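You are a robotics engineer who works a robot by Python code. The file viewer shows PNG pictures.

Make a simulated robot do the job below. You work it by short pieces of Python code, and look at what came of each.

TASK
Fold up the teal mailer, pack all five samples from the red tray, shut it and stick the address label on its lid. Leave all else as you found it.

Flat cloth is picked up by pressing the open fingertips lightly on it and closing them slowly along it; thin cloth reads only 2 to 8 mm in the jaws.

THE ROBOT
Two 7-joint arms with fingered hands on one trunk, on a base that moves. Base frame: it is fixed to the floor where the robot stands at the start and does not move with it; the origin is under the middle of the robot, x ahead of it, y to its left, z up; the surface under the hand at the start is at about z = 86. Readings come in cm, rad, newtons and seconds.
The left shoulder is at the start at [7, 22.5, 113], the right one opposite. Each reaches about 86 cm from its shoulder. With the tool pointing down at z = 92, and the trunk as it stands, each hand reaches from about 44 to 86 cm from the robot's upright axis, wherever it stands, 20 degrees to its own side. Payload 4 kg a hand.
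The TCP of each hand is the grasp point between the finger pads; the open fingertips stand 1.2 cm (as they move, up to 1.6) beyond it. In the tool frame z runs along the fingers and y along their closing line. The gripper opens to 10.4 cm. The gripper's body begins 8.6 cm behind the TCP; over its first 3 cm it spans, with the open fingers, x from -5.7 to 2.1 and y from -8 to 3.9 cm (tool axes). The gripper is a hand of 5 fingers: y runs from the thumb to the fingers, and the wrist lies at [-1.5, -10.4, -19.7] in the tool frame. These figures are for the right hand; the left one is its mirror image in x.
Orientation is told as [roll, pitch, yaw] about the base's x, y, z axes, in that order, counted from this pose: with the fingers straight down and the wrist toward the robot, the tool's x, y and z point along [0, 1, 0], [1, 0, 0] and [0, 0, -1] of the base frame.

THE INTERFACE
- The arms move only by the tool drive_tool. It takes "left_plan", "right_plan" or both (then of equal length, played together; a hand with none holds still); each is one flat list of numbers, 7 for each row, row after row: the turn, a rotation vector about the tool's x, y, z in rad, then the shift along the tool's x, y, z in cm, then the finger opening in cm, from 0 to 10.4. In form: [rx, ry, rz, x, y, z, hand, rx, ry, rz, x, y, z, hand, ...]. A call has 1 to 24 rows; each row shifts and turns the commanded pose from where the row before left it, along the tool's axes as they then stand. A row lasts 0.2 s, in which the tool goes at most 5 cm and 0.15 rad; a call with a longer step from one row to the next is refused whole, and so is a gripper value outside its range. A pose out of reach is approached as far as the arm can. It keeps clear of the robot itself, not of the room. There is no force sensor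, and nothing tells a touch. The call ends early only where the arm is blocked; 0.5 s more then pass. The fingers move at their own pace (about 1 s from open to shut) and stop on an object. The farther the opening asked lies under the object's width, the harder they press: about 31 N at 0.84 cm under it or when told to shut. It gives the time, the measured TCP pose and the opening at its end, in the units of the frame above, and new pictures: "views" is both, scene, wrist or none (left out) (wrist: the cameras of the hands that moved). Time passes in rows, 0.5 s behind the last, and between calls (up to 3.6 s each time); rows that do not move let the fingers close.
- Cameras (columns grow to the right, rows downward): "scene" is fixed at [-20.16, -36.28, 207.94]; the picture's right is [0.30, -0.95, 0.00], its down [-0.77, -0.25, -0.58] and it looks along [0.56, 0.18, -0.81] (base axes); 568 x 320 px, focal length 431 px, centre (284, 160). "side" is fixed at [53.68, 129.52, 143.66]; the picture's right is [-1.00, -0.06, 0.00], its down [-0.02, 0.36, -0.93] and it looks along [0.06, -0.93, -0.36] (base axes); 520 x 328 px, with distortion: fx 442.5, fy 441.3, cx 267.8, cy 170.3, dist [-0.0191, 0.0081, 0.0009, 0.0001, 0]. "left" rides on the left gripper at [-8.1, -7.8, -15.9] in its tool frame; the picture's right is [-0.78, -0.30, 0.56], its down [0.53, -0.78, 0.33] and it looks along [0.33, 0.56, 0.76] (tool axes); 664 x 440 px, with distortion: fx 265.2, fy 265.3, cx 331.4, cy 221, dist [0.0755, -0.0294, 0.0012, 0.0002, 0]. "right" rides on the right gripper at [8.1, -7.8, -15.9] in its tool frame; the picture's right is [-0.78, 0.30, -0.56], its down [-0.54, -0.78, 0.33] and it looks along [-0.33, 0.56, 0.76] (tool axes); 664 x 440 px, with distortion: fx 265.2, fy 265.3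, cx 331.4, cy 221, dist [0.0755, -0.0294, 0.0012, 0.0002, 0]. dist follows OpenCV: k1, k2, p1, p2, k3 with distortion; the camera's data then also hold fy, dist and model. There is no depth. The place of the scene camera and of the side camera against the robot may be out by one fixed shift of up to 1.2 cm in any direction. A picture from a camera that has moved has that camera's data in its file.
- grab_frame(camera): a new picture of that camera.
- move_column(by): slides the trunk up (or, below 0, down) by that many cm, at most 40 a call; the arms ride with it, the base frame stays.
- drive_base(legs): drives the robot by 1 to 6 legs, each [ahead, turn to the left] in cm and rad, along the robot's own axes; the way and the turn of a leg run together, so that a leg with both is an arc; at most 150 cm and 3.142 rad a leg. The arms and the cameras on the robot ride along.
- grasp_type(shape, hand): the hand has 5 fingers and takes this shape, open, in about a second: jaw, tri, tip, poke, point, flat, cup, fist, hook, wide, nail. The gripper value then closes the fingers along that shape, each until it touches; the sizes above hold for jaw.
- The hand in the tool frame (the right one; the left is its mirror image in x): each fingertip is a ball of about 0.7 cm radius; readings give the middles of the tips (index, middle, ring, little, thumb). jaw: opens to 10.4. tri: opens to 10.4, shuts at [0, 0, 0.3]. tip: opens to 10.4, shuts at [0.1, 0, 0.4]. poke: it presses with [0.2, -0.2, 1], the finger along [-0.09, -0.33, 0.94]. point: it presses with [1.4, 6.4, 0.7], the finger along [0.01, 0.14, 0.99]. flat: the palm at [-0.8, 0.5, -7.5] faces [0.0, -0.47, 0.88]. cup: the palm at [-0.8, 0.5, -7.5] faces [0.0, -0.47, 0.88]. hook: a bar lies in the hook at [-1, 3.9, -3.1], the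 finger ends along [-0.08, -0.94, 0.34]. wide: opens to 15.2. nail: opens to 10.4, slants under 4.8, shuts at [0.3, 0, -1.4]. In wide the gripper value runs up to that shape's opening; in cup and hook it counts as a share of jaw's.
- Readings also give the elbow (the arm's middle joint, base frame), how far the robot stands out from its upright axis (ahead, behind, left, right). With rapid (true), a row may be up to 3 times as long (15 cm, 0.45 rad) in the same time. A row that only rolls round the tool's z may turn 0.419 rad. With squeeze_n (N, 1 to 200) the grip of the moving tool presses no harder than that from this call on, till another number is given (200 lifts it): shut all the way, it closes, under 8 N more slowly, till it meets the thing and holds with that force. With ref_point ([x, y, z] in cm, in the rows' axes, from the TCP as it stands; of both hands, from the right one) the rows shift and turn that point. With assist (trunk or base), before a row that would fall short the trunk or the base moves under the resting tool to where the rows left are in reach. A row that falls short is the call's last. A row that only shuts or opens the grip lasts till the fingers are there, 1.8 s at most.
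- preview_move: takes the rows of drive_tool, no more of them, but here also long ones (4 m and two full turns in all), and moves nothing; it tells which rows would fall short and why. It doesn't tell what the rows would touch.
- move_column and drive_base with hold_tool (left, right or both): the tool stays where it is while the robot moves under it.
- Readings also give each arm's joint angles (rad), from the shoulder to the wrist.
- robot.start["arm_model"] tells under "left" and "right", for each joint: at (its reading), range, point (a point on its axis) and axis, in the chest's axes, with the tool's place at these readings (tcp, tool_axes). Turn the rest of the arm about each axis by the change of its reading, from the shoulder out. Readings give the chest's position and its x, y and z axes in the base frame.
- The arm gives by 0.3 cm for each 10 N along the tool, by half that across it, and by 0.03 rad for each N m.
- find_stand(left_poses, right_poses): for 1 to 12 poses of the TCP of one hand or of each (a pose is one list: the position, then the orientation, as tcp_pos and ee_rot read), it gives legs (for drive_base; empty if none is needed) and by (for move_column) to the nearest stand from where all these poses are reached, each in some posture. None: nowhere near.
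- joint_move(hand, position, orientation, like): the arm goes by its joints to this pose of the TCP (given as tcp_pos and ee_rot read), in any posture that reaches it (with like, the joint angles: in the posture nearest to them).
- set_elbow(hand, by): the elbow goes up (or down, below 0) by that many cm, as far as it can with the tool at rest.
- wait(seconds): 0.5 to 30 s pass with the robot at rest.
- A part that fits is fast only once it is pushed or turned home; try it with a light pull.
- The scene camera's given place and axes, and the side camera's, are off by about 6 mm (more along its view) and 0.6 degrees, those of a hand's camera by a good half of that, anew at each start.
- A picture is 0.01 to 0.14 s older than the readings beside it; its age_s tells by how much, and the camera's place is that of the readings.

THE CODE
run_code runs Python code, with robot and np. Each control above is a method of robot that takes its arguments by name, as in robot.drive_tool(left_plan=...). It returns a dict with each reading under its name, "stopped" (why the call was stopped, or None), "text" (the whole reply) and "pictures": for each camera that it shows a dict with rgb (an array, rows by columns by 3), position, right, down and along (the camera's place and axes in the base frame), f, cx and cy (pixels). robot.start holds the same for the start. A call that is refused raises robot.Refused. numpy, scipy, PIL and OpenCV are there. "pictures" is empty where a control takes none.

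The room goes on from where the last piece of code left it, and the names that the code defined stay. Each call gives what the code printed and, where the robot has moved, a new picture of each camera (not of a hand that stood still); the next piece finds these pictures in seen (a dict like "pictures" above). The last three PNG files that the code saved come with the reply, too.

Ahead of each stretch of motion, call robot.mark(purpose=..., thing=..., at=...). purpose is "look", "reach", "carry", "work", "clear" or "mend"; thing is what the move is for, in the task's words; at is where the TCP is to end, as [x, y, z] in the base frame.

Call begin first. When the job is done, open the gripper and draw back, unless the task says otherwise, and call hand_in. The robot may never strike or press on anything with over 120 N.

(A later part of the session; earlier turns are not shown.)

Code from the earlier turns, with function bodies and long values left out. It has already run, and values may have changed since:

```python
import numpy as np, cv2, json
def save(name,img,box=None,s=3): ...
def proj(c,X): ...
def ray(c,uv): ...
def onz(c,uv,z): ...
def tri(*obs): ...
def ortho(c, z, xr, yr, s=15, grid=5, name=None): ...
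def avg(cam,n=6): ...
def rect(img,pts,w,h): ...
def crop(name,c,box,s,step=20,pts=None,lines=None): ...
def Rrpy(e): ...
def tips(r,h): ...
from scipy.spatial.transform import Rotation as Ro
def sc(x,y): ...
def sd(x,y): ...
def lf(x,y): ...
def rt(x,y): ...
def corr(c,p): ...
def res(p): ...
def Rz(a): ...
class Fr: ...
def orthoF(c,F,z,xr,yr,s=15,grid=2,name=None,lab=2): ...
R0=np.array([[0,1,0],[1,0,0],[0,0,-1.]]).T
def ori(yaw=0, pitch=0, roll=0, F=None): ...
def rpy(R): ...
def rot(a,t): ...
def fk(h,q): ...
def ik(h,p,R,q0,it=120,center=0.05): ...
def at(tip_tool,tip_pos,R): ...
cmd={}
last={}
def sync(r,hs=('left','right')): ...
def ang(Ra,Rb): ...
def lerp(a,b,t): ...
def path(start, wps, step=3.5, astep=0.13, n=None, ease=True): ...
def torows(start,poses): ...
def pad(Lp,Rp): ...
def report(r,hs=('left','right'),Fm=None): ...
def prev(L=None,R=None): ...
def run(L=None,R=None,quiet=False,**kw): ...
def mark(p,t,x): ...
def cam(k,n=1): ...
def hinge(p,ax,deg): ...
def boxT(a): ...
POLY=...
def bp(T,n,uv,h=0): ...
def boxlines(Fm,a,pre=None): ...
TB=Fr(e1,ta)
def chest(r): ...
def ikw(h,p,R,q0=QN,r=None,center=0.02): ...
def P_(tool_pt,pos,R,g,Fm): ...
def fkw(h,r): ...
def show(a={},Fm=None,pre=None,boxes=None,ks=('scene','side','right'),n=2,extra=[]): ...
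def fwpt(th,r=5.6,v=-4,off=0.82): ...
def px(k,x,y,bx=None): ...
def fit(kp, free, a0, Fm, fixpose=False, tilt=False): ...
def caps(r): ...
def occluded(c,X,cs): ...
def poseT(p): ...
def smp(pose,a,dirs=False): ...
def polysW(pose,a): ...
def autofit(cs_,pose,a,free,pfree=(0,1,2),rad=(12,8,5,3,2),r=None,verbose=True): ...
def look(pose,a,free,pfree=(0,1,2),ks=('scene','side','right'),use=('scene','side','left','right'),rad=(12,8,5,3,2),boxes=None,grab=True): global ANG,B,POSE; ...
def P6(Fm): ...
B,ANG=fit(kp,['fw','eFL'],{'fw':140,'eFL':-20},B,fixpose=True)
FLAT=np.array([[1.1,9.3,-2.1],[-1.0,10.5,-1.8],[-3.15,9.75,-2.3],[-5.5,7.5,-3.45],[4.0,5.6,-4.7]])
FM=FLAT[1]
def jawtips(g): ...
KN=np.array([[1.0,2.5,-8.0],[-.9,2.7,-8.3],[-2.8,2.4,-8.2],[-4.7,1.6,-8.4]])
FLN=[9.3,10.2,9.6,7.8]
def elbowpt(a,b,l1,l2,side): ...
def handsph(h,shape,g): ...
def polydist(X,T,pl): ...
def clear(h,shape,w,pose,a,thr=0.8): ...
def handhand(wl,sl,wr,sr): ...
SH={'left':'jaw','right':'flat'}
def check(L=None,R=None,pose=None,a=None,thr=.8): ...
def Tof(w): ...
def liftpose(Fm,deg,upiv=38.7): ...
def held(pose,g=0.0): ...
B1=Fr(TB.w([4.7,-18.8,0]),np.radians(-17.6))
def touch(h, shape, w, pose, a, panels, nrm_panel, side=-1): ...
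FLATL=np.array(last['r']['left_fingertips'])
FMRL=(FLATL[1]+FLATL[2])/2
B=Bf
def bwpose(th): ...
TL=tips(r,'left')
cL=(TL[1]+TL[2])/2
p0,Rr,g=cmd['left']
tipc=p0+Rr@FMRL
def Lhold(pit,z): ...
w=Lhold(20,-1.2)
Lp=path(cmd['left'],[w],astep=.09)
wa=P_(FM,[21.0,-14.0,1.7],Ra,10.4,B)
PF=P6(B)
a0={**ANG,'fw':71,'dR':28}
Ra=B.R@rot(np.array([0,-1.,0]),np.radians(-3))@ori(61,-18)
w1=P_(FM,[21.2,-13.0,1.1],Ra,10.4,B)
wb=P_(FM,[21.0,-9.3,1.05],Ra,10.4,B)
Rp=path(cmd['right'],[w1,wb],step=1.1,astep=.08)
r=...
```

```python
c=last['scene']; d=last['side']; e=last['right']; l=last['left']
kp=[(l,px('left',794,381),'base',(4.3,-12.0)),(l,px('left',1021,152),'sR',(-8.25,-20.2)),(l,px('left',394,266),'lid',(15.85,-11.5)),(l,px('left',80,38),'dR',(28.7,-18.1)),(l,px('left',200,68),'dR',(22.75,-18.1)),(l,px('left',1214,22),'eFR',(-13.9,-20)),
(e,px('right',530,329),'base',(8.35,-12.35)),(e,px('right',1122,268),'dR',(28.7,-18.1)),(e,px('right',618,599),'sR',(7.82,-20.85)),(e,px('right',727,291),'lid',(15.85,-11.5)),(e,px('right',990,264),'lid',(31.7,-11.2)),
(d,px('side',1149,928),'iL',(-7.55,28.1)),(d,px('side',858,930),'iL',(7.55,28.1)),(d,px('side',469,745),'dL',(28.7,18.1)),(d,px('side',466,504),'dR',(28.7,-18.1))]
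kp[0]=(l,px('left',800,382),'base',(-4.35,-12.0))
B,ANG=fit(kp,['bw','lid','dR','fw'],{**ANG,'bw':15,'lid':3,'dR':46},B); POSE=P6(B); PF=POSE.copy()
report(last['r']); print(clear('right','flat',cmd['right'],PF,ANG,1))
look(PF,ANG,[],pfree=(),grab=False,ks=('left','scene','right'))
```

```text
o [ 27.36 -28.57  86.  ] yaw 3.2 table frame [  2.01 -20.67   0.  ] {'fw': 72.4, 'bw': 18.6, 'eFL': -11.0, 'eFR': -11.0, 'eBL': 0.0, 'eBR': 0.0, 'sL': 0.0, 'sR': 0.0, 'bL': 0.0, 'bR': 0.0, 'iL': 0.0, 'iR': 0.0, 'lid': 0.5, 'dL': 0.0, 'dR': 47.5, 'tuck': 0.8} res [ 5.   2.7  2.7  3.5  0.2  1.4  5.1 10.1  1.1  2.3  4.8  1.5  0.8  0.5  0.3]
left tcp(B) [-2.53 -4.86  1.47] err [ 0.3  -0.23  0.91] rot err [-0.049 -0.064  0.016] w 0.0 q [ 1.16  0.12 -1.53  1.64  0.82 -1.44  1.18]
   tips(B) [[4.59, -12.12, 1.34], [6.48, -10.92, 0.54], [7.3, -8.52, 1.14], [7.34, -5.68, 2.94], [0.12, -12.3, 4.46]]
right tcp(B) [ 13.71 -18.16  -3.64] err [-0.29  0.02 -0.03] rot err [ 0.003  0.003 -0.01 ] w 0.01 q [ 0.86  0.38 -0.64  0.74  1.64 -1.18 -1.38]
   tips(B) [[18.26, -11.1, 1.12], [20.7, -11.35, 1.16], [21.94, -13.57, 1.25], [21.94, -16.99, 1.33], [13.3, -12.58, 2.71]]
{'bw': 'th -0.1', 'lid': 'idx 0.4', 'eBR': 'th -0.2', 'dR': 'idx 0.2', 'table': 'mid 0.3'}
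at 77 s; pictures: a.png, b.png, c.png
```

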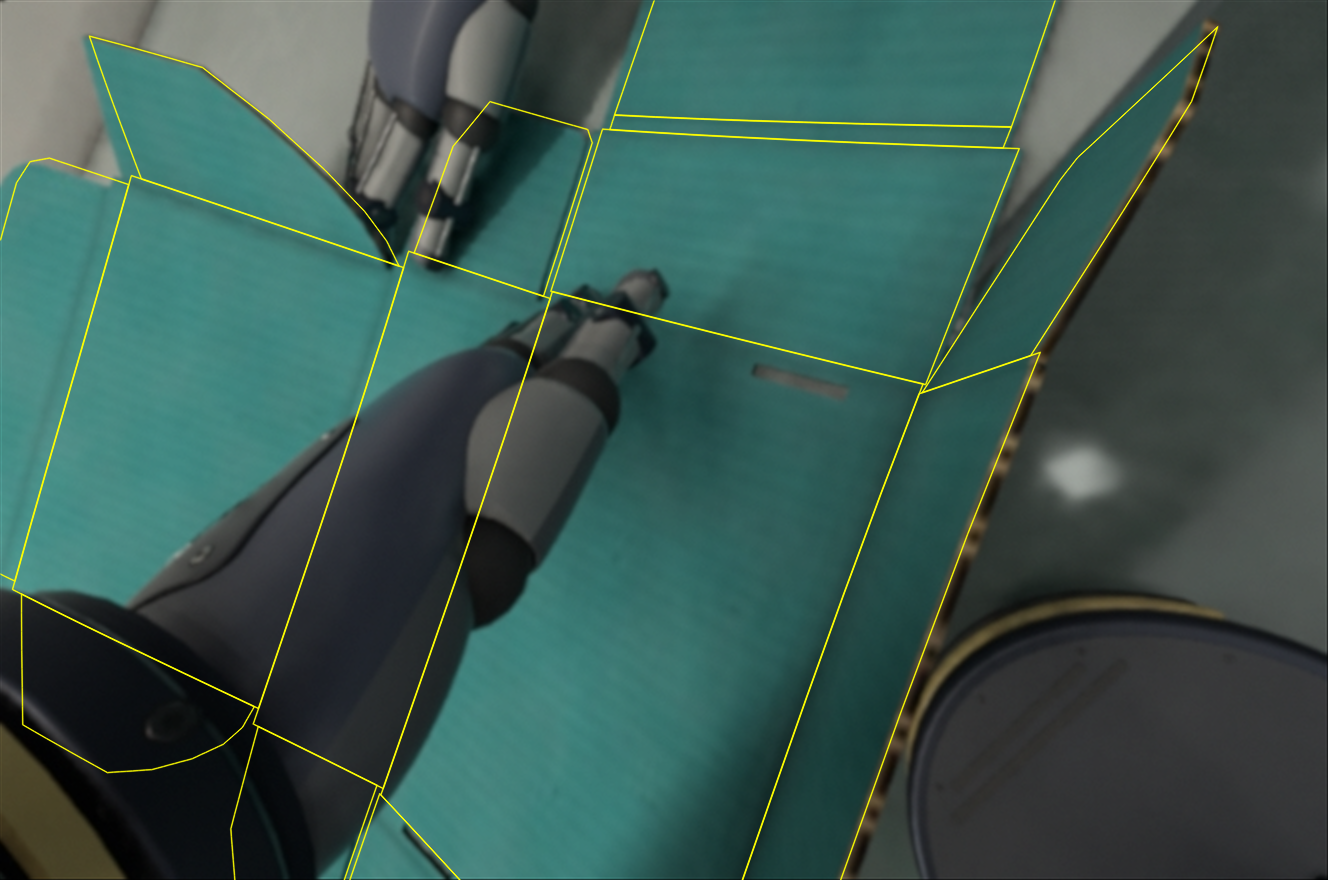

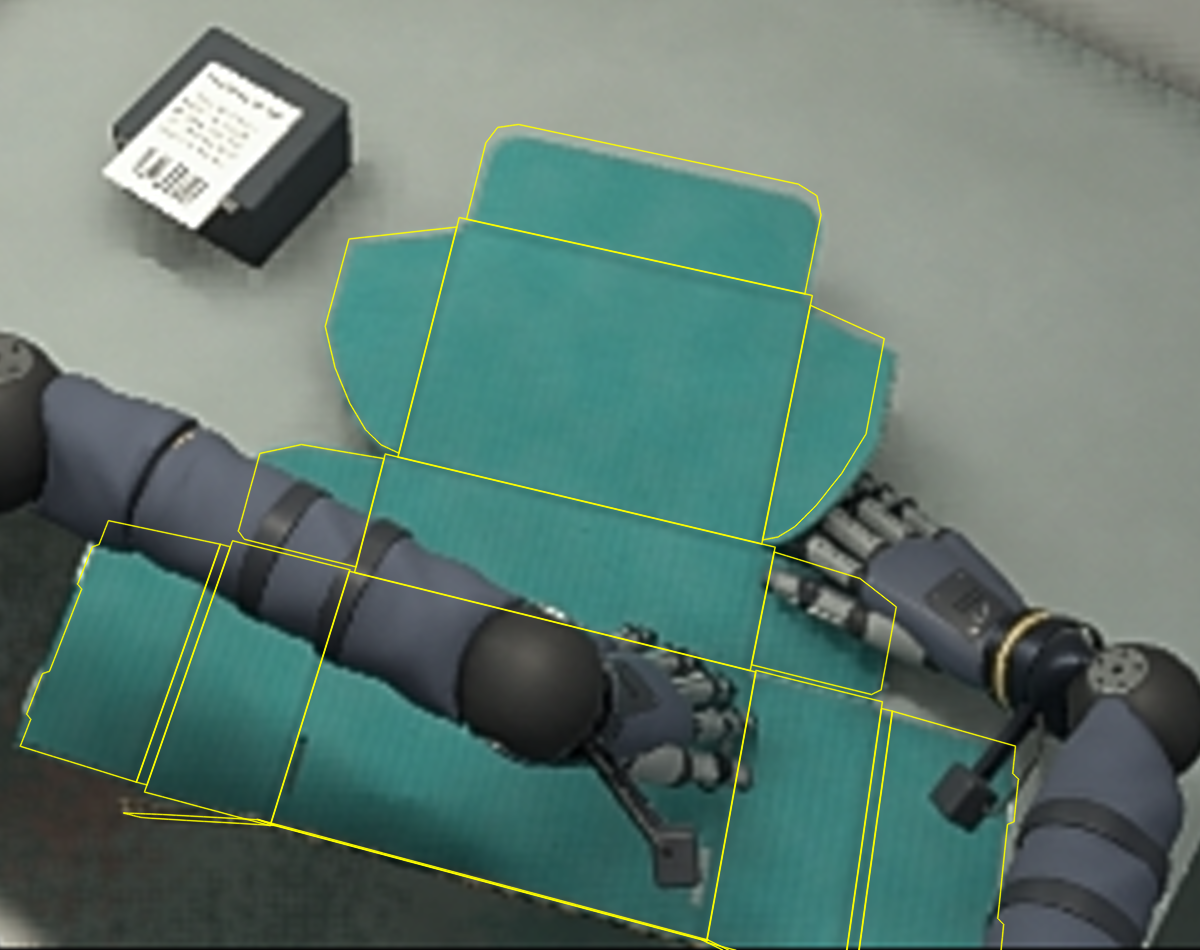

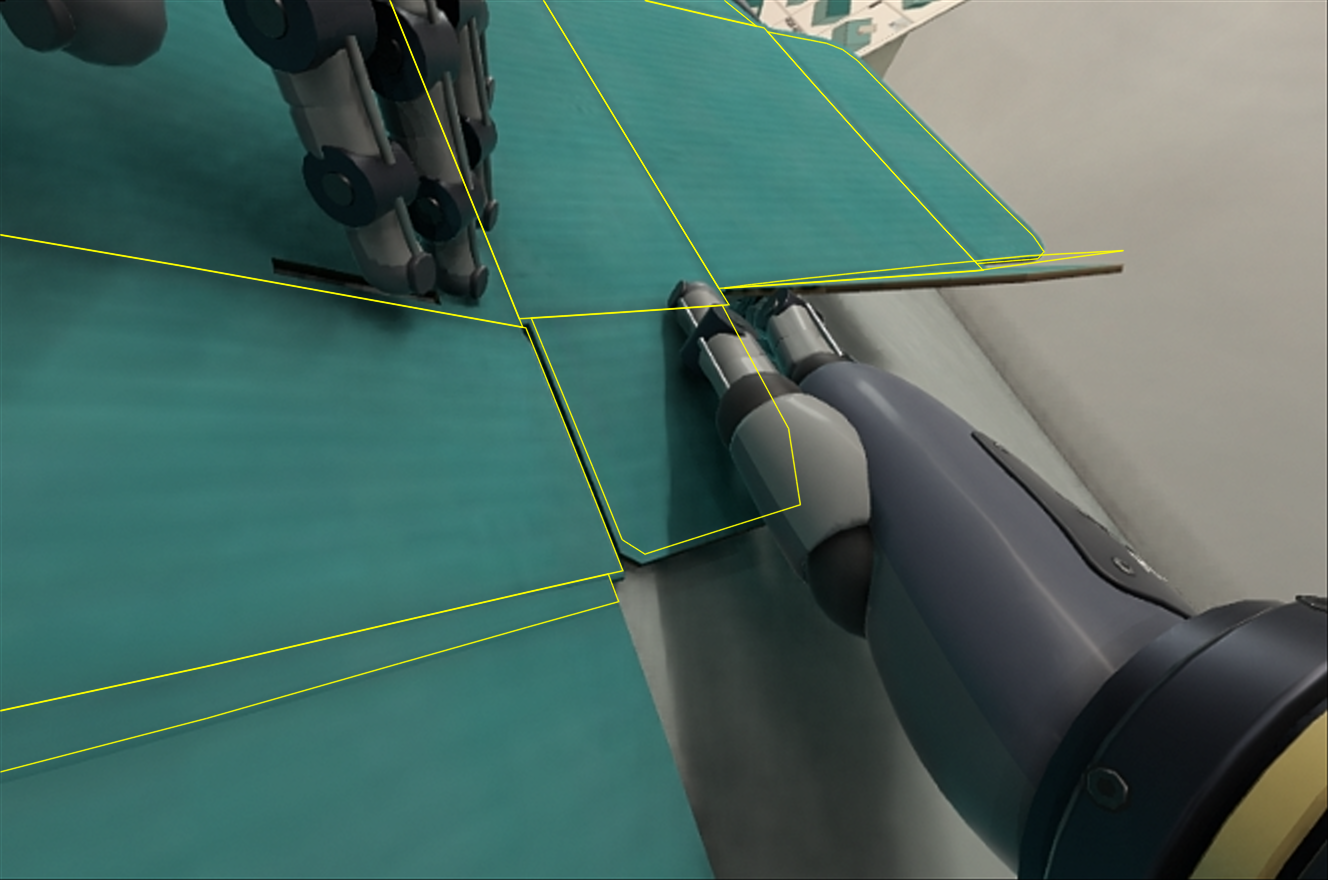

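```python
from PIL import Image
for k,nm in (('scene','a'),('side','b'),('right','c')):
    c=robot.grab_frame(camera=k)['pictures'][k]
    im=Image.fromarray(c['rgb']); im=im.resize((im.width*2,im.height*2),Image.LANCZOS); im.save(nm+'.png')
print(FLAT); print(FM)
```

```text
[[ 1.1   9.3  -2.1 ]
 [-1.   10.5  -1.8 ]
 [-3.15  9.75 -2.3 ]
 [-5.5   7.5  -3.45]
 [ 4.    5.6  -4.7 ]]
[-1.  10.5 -1.8]
at 77 s; pictures: a.png, b.png, c.png
```

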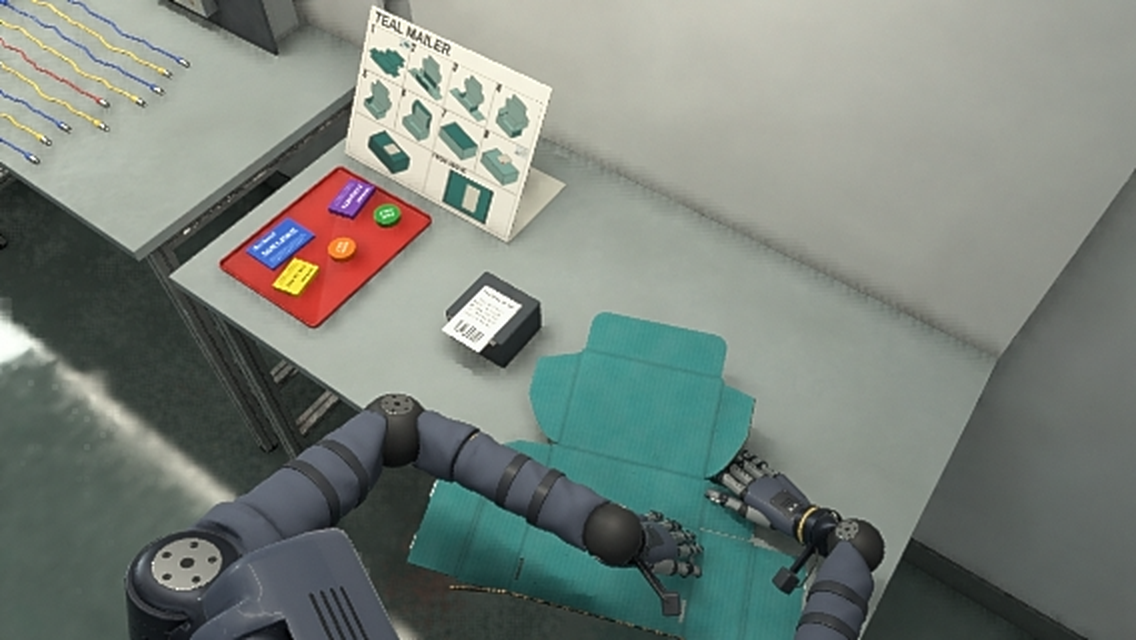

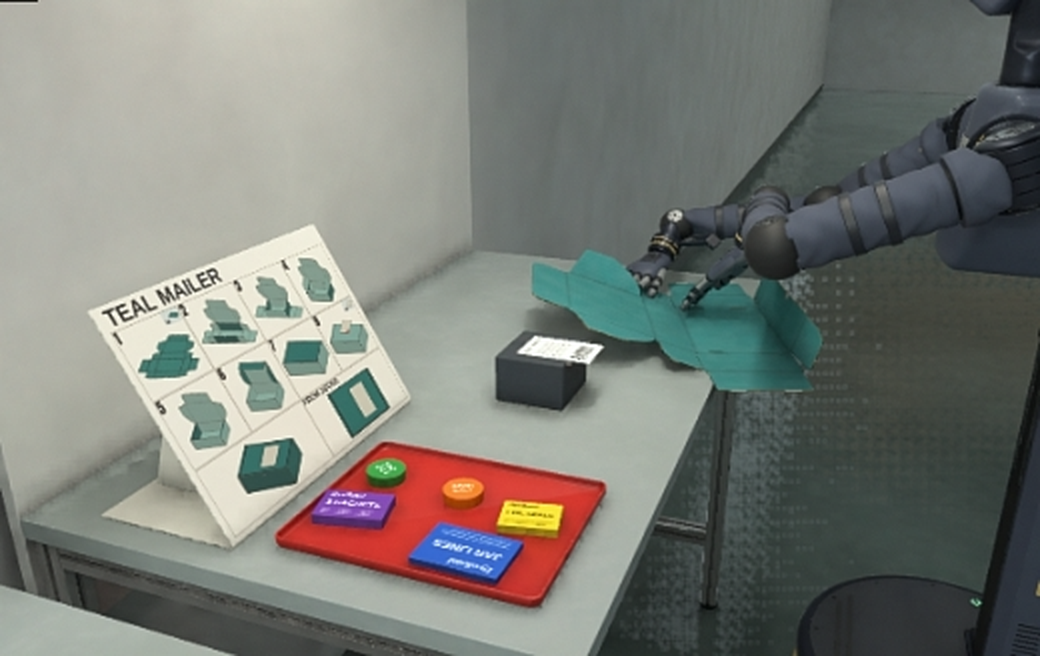

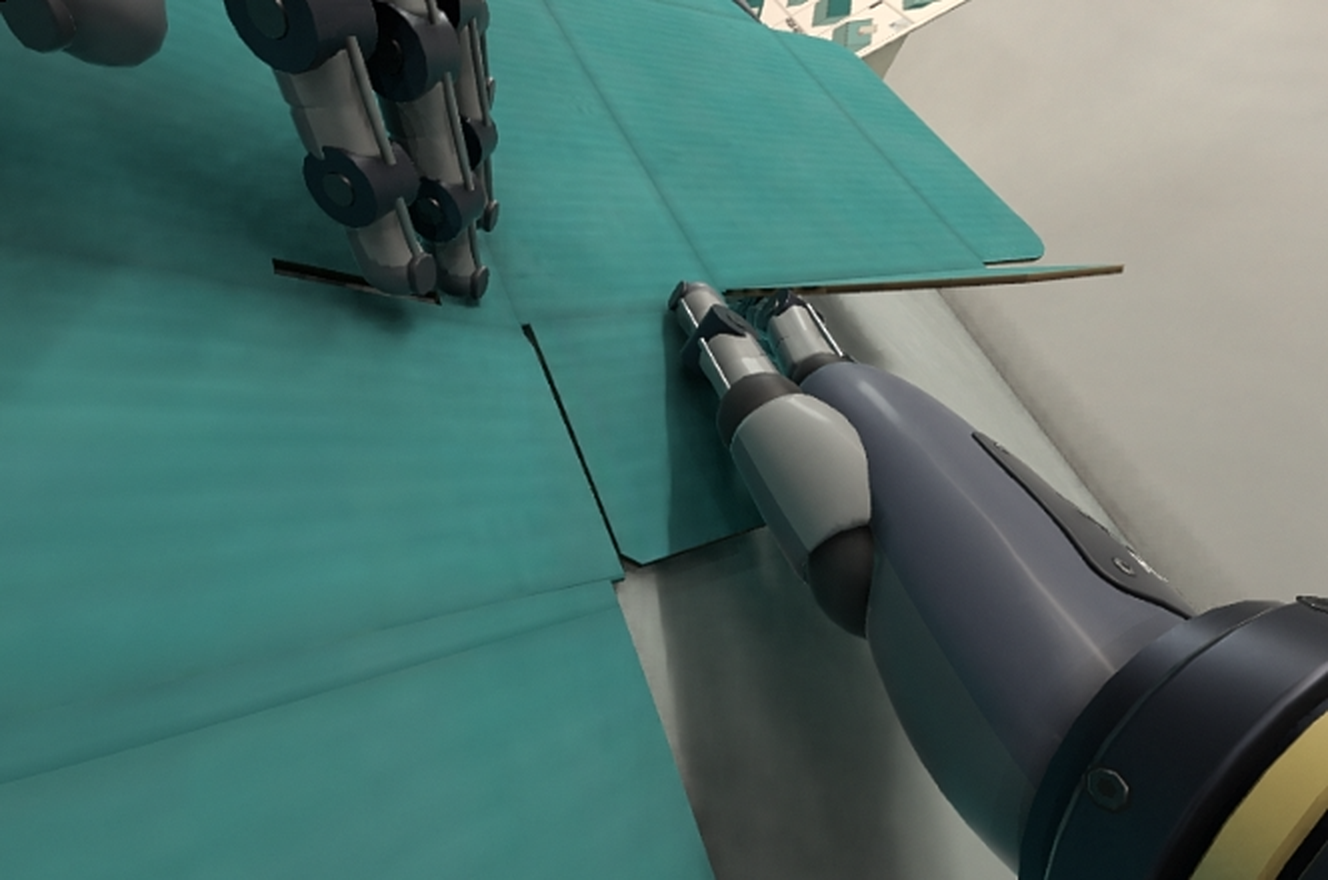

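```python
r=last['r']
qR=np.array(r['right_joint angles'])
P1,R1,pts,axs=fk('right',qR)
print('axis7 in tool',(R1.T@axs[6]).round(2),'pts',[(R1.T@(p-P1)).round(1).tolist() for p in pts[4:]])
def frameZY(z,y):
    z=np.array(z,float); z/=np.linalg.norm(z); y=np.array(y,float); y-=z*(y@z); y/=np.linalg.norm(y); return np.stack([np.cross(y,z),y,z],1)
def fake(dx=0,dz=0,dy=0,dh=0):
    r=last['r']; hd=r['robot x, y, heading'][2]
    return {'chest position':np.array(r['chest position'])+Rz(hd)@[dx,dy,dz],'robot x, y, heading':[0,0,hd+dh]}
for F,nm in ((B,'B'),(B1,'B1')):
  for dx,dz in ((0,0),(7,-8)):
    print(nm,dx,dz)
    q=np.array([0.857,0.38,-0.637,0.744,1.644,-1.175,1.5])
    for th,psi,dl in ((10,45,15),(10,60,15),(30,60,15),(60,70,15),(90,75,10),(110,80,10),(130,85,10)):
        T=boxT({'bw':th}); Rl=F.R@T['lid'][:3,:3]
        z=Rl@[np.cos(np.radians(psi))*np.cos(np.radians(dl)),np.sin(np.radians(psi))*np.cos(np.radians(dl)),-np.sin(np.radians(dl))]
        R=frameZY(z,Rl@[0,0,-1]); p=F.w(bp(T,'lid',(22,-10)))
        q,e,m,el=ikw('right',p,R,q0=q,r=fake(dx,dz))
        print('  ',th,psi,q.round(2),'err %.1f m %.2f'%(e,m),'el',F.l(el).round(0),'wrist',F.l(p+R@[-1.5,-10.4,-19.7]).round(0))
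```

```text
axis7 in tool [-0.   0.6  0.8] pts [[17.6, -18.4, -23.9], [-1.5, -10.4, -19.7], [-1.5, -7.1, -15.3]]
B 0 0
   10 45 [ 0.78  0.34 -0.72  1.11  1.19 -0.96  2.25] err 0.0 m 0.74 el [-24. -22.  16.] wrist [  7. -20.  15.]
   10 60 [ 0.93  0.31 -0.79  0.86  1.43 -1.08  1.85] err 0.0 m 0.71 el [-21. -22.  19.] wrist [ 10. -23.  16.]
   30 60 [ 0.74  0.43 -0.68  1.19  1.44 -0.85  1.72] err 0.0 m 0.83 el [-27. -24.  15.] wrist [  4. -23.  15.]
   60 70 [ 0.48  0.42 -0.39  1.4   1.63 -0.77  1.04] err 0.0 m 0.82 el [-32. -22.  11.] wrist [ -2. -25.  14.]
   90 75 [ 0.3   0.22 -0.02  1.37  1.93 -1.08  0.22] err 0.0 m 0.62 el [-35. -15.   7.] wrist [ -6. -27.   8.]
   110 80 [ 0.24  0.16  0.09  1.33  2.09 -1.27 -0.22] err 0.0 m 0.56 el [-36. -13.   6.] wrist [ -8. -27.   4.]
   130 85 [ 0.23  0.15  0.12  1.2   2.25 -1.5  -0.66] err 0.0 m 0.51 el [-36. -13.   6.] wrist [ -9. -27.  -0.]
B 7 -8
   10 45 [ 0.61  0.39 -0.49  1.61  0.99 -1.26  2.51] err 0.0 m 0.49 el [-22. -25.   5.] wrist [  7. -20.  15.]
   10 60 [ 0.8   0.49 -0.69  1.44  1.3  -1.23  2.23] err 0.0 m 0.78 el [-20. -28.   9.] wrist [ 10. -23.  16.]
   30 60 [ 0.61  0.55 -0.55  1.67  1.25 -1.    2.09] err 0.0 m 0.84 el [-25. -28.   6.] wrist [  4. -23.  15.]
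   60 70 [ 0.4   0.62 -0.4   1.84  1.47 -0.72  1.48] err 0.0 m 0.67 el [-31. -29.   4.] wrist [ -2. -25.  14.]
   90 75 [ 0.14  0.33 -0.02  1.84  1.87 -0.94  0.54] err 0.0 m 0.68 el [-34. -19.  -2.] wrist [ -6. -27.   8.]
   110 80 [ 0.04  0.22  0.11  1.81  2.06 -1.12  0.05] err 0.0 m 0.62 el [-36. -15.  -3.] wrist [ -8. -27.   4.]
   130 85 [-0.01  0.16  0.16  1.72  2.25 -1.33 -0.42] err 0.0 m 0.56 el [-37. -13.  -4.] wrist [ -9. -27.  -0.]
B1 0 0
   10 45 [ 0.51  0.13 -0.17  1.34  0.58 -1.13  2.44] err 0.0 m 0.53 el [-23. -25.   9.] wrist [  7. -20.  15.]
   10 60 [ 0.63  0.26 -0.3   1.19  0.88 -1.16  2.19] err 0.0 m 0.66 el [-21. -29.  12.] wrist [ 10. -23.  16.]
   30 60 [ 0.45  0.27 -0.23  1.46  0.83 -0.94  2.06] err 0.0 m 0.67 el [-25. -30.   9.] wrist [  4. -23.  15.]
   60 70 [ 0.27  0.4  -0.27  1.67  1.06 -0.55  1.57] err 0.0 m 0.80 el [-31. -34.   8.] wrist [ -2. -25.  14.]
   90 75 [ 0.08  0.21 -0.03  1.66  1.86 -0.65  0.23] err 0.0 m 0.61 el [-36. -29.   5.] wrist [ -6. -27.   8.]
   110 80 [ 0.01  0.09  0.1   1.62  2.08 -0.9  -0.34] err 0.0 m 0.49 el [-39. -25.   4.] wrist [ -8. -27.   4.]
   130 85 [-0.02  0.04  0.16  1.51  2.24 -1.17 -0.83] err 0.0 m 0.44 el [-40. -23.   4.] wrist [ -9. -27.  -0.]
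B1 7 -8
   10 45 [ 0.4   0.11 -0.09  1.79  0.51 -1.45  2.57] err 0.0 m 0.43 el [-20. -25.  -1.] wrist [  7. -20.  15.]
   10 60 [ 0.51  0.33 -0.23  1.67  0.84 -1.41  2.43] err 0.0 m 0.57 el [-17. -31.   2.] wrist [ 10. -23.  16.]
   30 60 [ 0.34  0.27 -0.12  1.89  0.73 -1.22  2.25] err 0.0 m 0.63 el [-21. -30.  -1.] wrist [  4. -23.  15.]
   60 70 [ 0.14  0.37 -0.1   2.07  0.85 -0.83  1.82] err 0.0 m 0.44 el [-27. -33.  -1.] wrist [ -2. -25.  14.]
   90 75 [ 0.24  1.   -0.71  2.08  1.3   0.25  1.35] err 0.0 m 0.43 el [-27. -48.  11.] wrist [ -6. -27.   8.]
   110 80 [ 0.21  1.05 -0.84  2.06  0.96  0.58  1.32] err 0.0 m 0.46 el [-28. -49.  12.] wrist [ -8. -27.   4.]
   130 85 [ 0.16  1.01 -0.89  1.97  0.7   0.86  1.16] err 0.0 m 0.55 el [-29. -49.  11.] wrist [ -9. -27.  -0.]
at 77 s; pictures: none, as the robot has not moved
```

```python
p,R,g=cmd['right']
def sh(w,d,F=None): return (w[0]+(F or B).R@np.array(d,float),w[1],w[2])
W=[sh(cmd['right'],d) for d in ((-1.5,-3.3,0.7),(-2.6,-6,2.6),(-7,-10,12.5))]
Rp=path(cmd['right'],W,step=2.6)
ar={**ANG,'bw':9,'lid':2,'dR':28}
check(R=Rp,a=ar,thr=1.0)
if prev(R=Rp):
    mark('clear','teal mailer',Rp[-1][0])
    run(R=Rp)
    robot.grasp_type(shape='jaw',hand='right'); SH['right']='jaw'
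    look(POSE,ar,['bw','lid','dR'],ks=('scene','side','left'))
    print(POSE,{k:round(float(v),1) for k,v in ANG.items()},TB.l(B.o))
```

```text
0 L  R {'lid': 'idx -0.0', 'dR': 'idx -0.9', 'table': 'mid 0.6'} ring/th 7.3
1 L  R {'eBR': 'idx 0.9', 'dR': 'idx 0.2'} mid/th 7.9
2 L  R {'dR': 'mid 0.6'} mid/th 9.1
3 L  R {} idx/th 10.0
4 L  R {} idx/th 10.6
5 L  R {} idx/th 11.6
6 L  R {} idx/th 12.9
7 L  R {} idxP/th 14.4
8 L  R {} idx/idx 15.0
PREVIEW(9 rows): every row is in reach
right fingertips at the last pose, as now bent (base frame): [[39.8, -48.8, 100.2], [42.4, -49.0, 99.7], [43.8, -51.1, 99.8], [44.1, -54.5, 99.9], [35.2, -50.7, 101.3]]
t 80.2
right tcp(B) [  7.04 -28.2    8.88] err [ 0.04 -0.02 -0.01] rot err [-0.001 -0.002 -0.001] w 9.61 q [ 0.88  0.69 -0.55  1.04  1.74 -1.4  -1.21]
   tips(B) [[11.44, -20.88, 14.05], [13.96, -21.46, 13.63], [15.21, -23.52, 13.79], [15.19, -26.85, 13.84], [6.48, -22.7, 15.08]]
pose [ 27.42 -28.32   0.05   0.     0.     0.  ] yaw 3.1 TB [  1.99 -20.42   0.  ] {'bw': '3.1+-0.8', 'lid': '-5.4+-1.2', 'dR': '17.3+-1.6'} n [175, 117, 49, 69] med 0.49
[ 27.424 -28.322   0.054   0.      0.      0.   ] {'fw': 72.4, 'bw': 3.1, 'eFL': -11.0, 'eFR': -11.0, 'eBL': 0.0, 'eBR': 0.0, 'sL': 0.0, 'sR': 0.0, 'bL': 0.0, 'bR': 0.0, 'iL': 0.0, 'iR': 0.0, 'lid': -5.4, 'dL': 0.0, 'dR': 17.3, 'tuck': 0.8} [  1.993 -20.417   0.   ]
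at 81 s; pictures: scene, right, side, a.png, b.png, c.png
```

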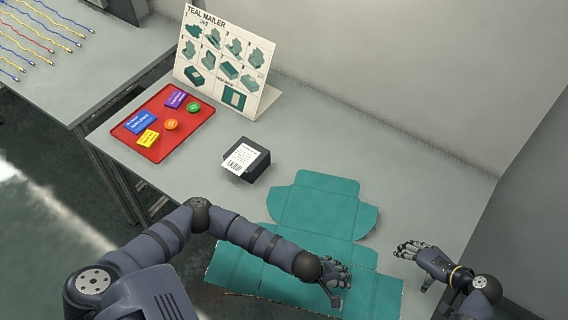

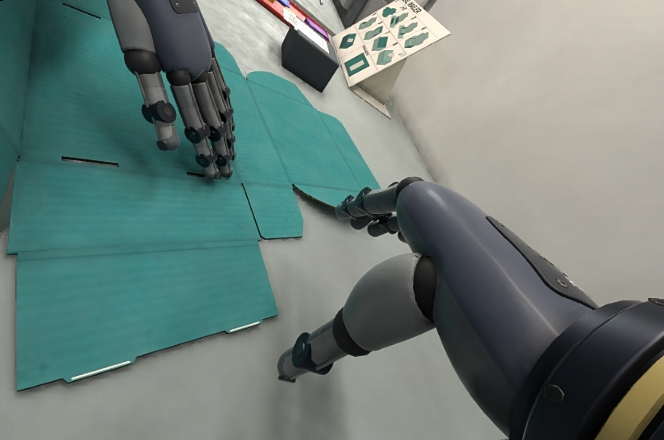

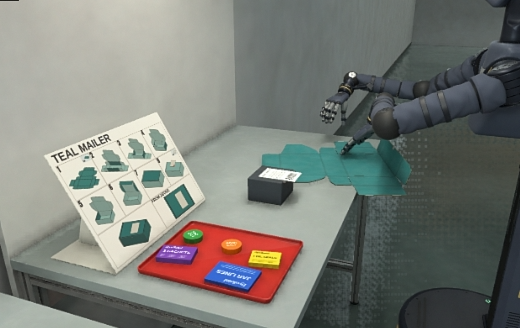

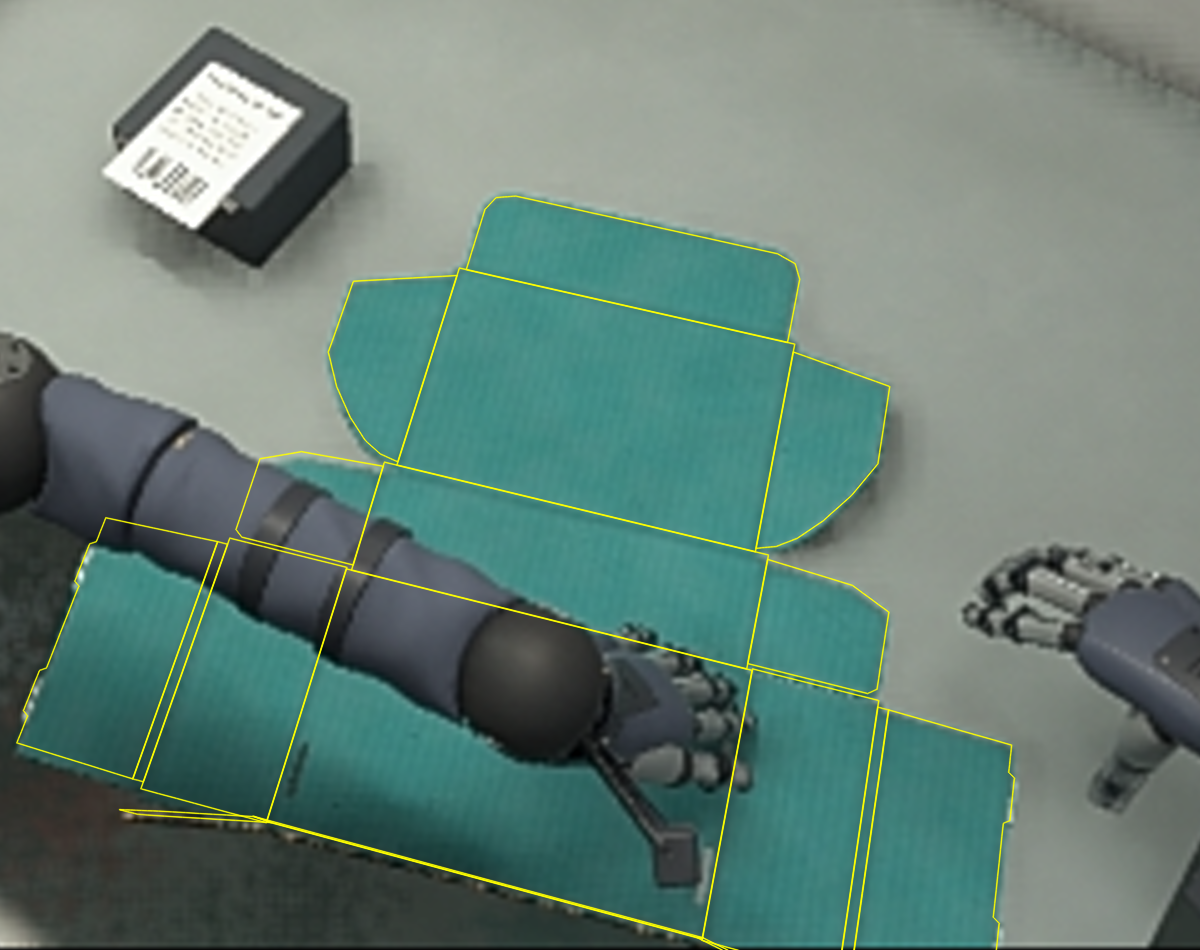

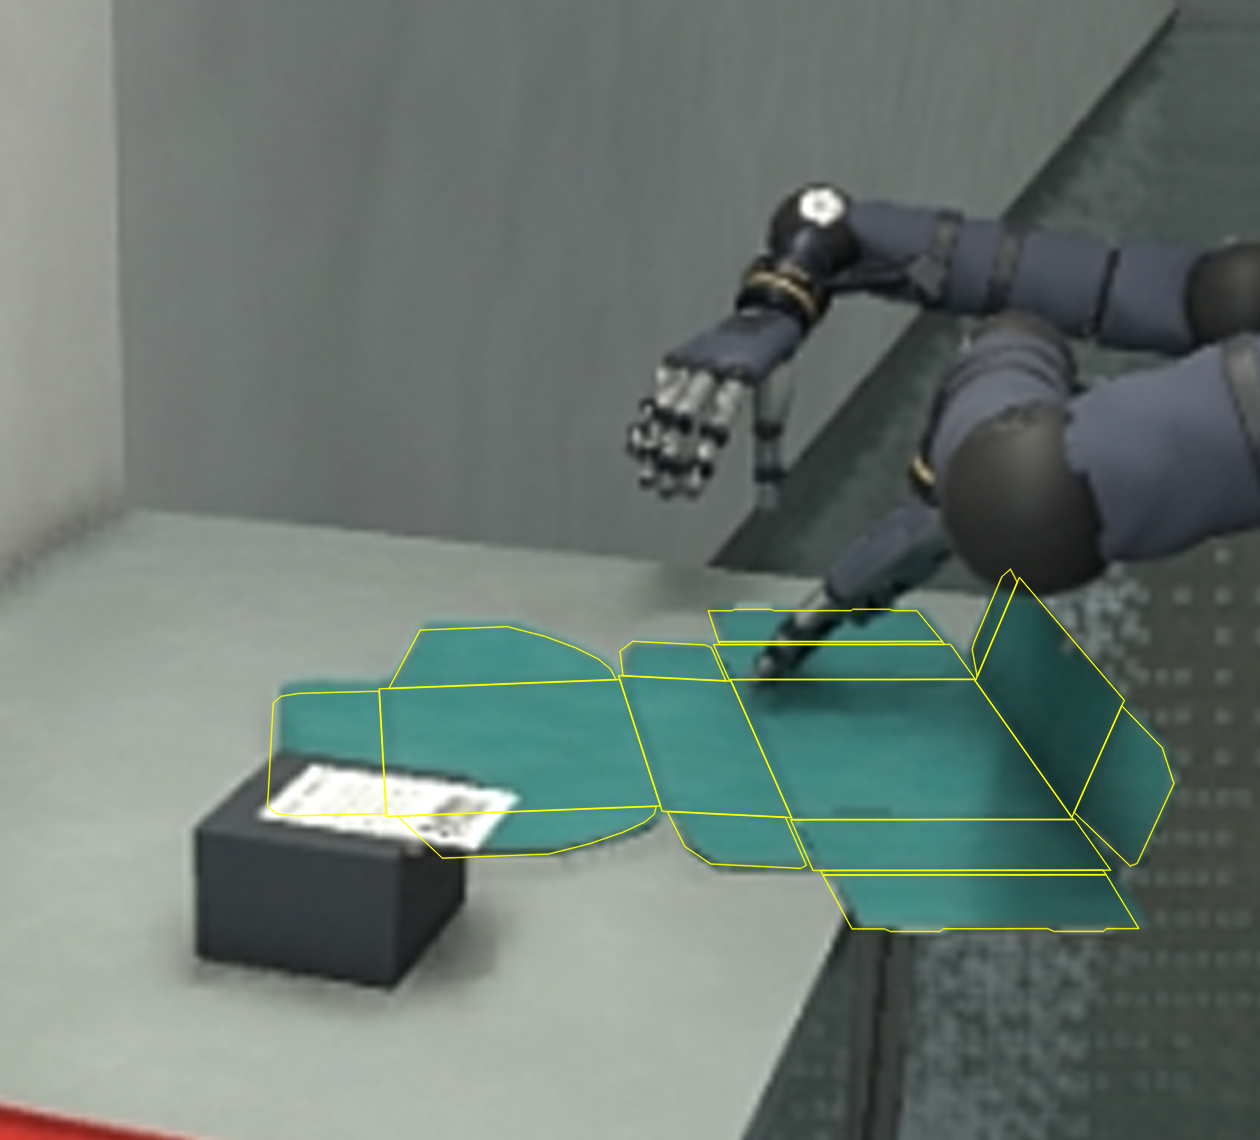

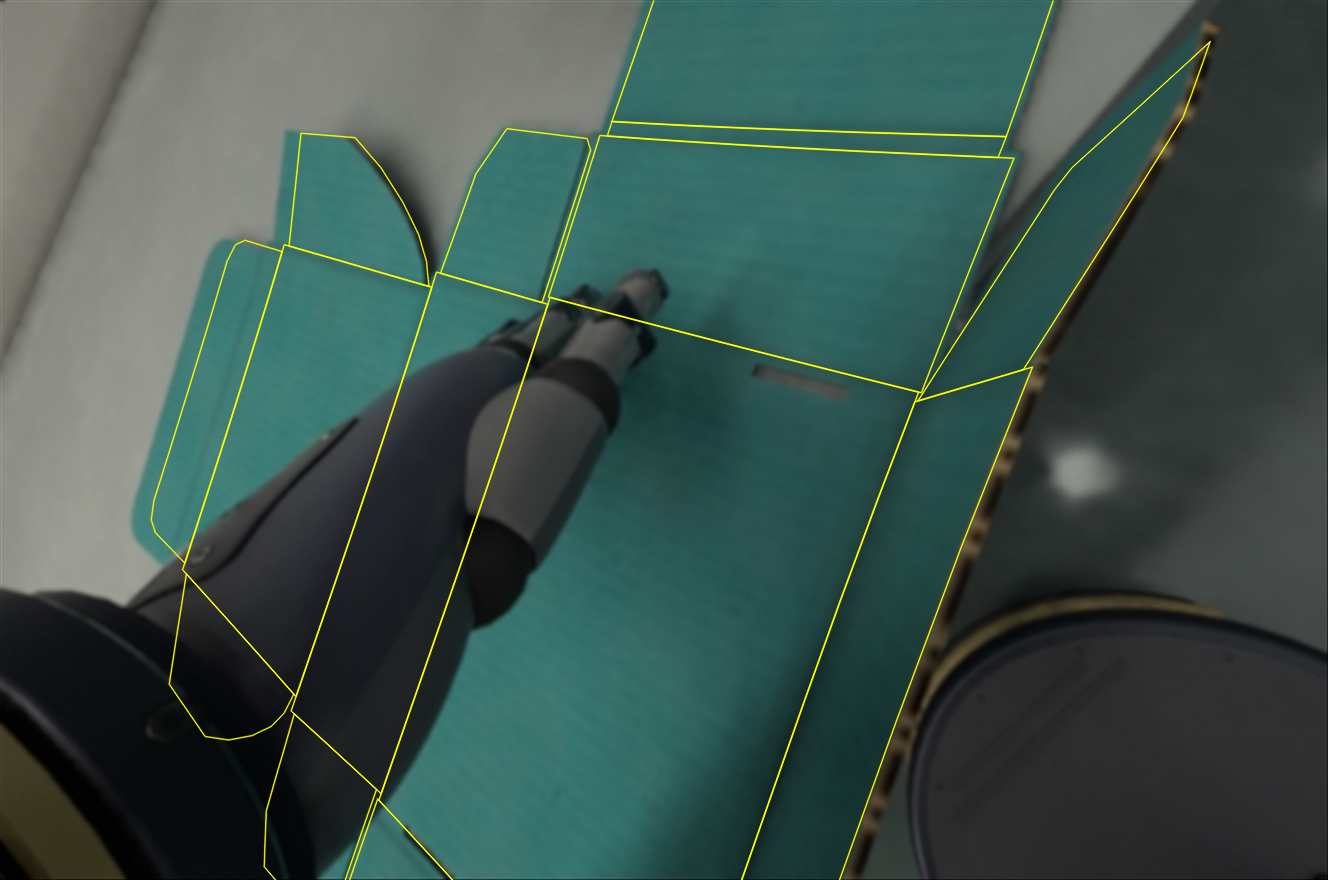

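```python
look(POSE,{**ANG,'bw':2,'lid':-1,'dR':17,'tuck':0},['bw','lid','dR'],ks=('right','left'),rad=(5,4,3,2,2),grab=False,boxes={'right':((230,120,430,270),6),'left':((40,30,340,300),4)})
T=boxT(ANG)
for uv in POLY['dR']: print(uv,bp(T,'dR',uv).round(2))
print(bp(T,'tuck',(38.7,0)))
print(KN,FLN)
```

```text
pose [ 27.43 -28.31   0.05   0.     0.     0.  ] yaw 3.1 TB [  2.  -20.4   0. ] {'bw': '2.9+-0.9', 'lid': '-5.1+-1.2', 'dR': '17.5+-1.5'} n [175, 115, 49, 65] med 0.45
(15.95, -11.48) [ 15.94 -11.48   0.52]
(16.2, -12.7) [ 16.2  -12.64   0.87]
(16.9, -13.9) [ 16.92 -13.79   1.21]
(18.3, -15.3) [ 18.33 -15.12   1.58]
(20.3, -16.8) [ 20.35 -16.55   1.95]
(22.75, -18.1) [ 22.81 -17.79   2.25]
(28.7, -18.1) [ 28.76 -17.79   2.03]
(31.05, -11.48) [ 31.03 -11.48  -0.05]
[38.674  0.    -0.337]
[[ 1.   2.5 -8. ]
 [-0.9  2.7 -8.3]
 [-2.8  2.4 -8.2]
 [-4.7  1.6 -8.4]] [9.3, 10.2, 9.6, 7.8]
at 81 s; pictures: a.png, b.png
```

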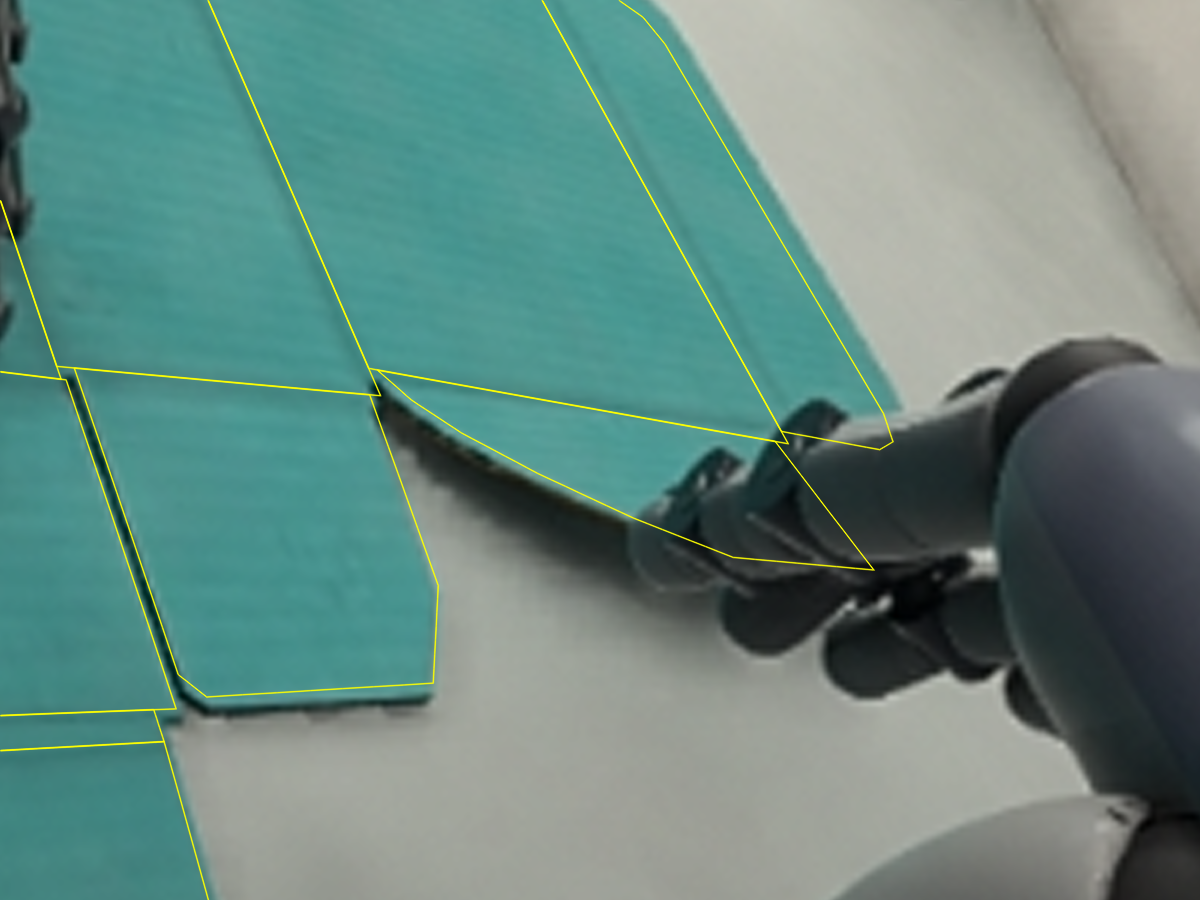

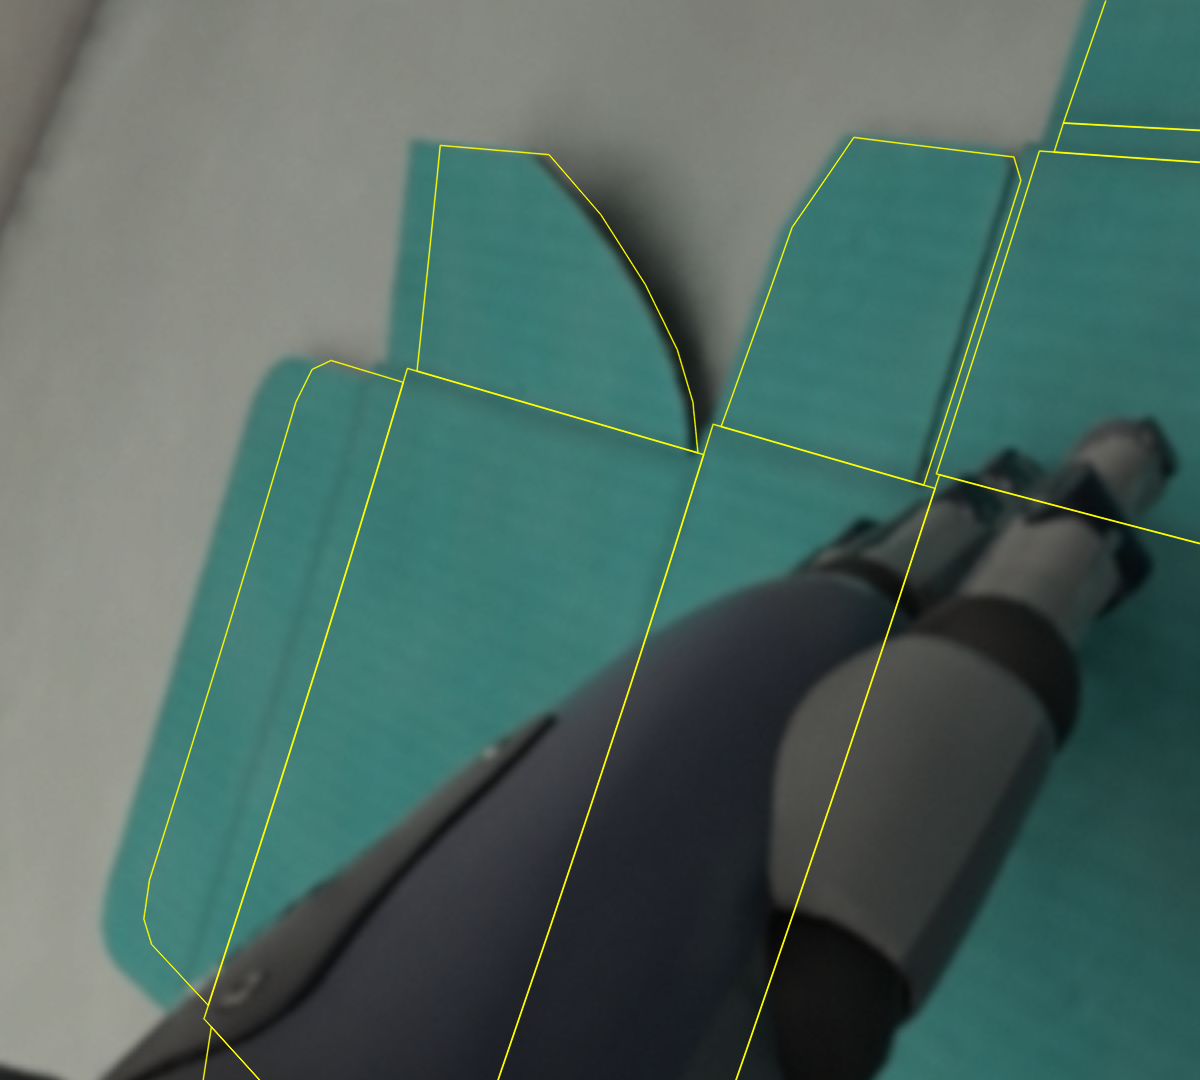

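```python
bl=((40,30,340,300),4)
kp=[(last['left'],px('left',412,140,bl),'dR',(28.7,-18.1)),(last['left'],px('left',530,152,bl),'dR',(22.75,-18.1)),(last['left'],px('left',389,360,bl),'dR',(31.05,-11.48)),
    (last['left'],px('left',262,375,bl),'tuck',(38.2,-10.5)),(last['left'],px('left',848,135,bl),'eBR',(13.9,-20)),(last['left'],px('left',108,955,bl),'tuck',(38.2,10.5)),
    (last['scene'],px('scene',892,386),'dR',(28.7,-18.1)),(last['side'],px('side',425,622),'dR',(28.7,-18.1)),(last['side'],px('side',285,684),'tuck',(38.2,-10.5))]
F2,a2=fit(kp,['bw','lid','dR'],ANG,B,fixpose=True)
print(B.l(tri((last['left'],px('left',412,140,bl)),(last['scene'],px('scene',892,386)),(last['side'],px('side',425,622)))[0] if isinstance(tri((last['left'],px('left',412,140,bl)),(last['scene'],px('scene',892,386))),tuple) else tri((last['left'],px('left',412,140,bl)),(last['scene'],px('scene',892,386)),(last['side'],px('side',425,622)))))
look(POSE,a2,[],pfree=(),ks=('right','left'),grab=False,boxes={'right':((230,120,430,270),6),'left':((40,30,340,300),4)})
T=boxT(ANG)
for uv in POLY['dR']: print(uv,bp(T,'dR',uv).round(2))
```

```text
o [ 27.43 -28.31  86.  ] yaw 3.1 table frame [  2.  -20.4   0. ] {'fw': 72.4, 'bw': 3.3, 'eFL': -11.0, 'eFR': -11.0, 'eBL': 0.0, 'eBR': 0.0, 'sL': 0.0, 'sR': 0.0, 'bL': 0.0, 'bR': 0.0, 'iL': 0.0, 'iR': 0.0, 'lid': -3.1, 'dL': 0.0, 'dR': 18.3, 'tuck': 0.0} res [2.3 1.8 0.5 4.8 0.6 9.  1.1 0.7 0.8]
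[ 28.435 -17.661   2.686]
(15.95, -11.48) [ 15.94 -11.48   0.57]
(16.2, -12.7) [ 16.19 -12.64   0.95]
(16.9, -13.9) [ 16.89 -13.78   1.33]
(18.3, -15.3) [ 18.28 -15.11   1.77]
(20.3, -16.8) [ 20.28 -16.53   2.25]
(22.75, -18.1) [ 22.73 -17.77   2.66]
(28.7, -18.1) [ 28.68 -17.77   2.68]
(31.05, -11.48) [ 31.04 -11.48   0.61]
at 81 s; pictures: a.png, b.png
```

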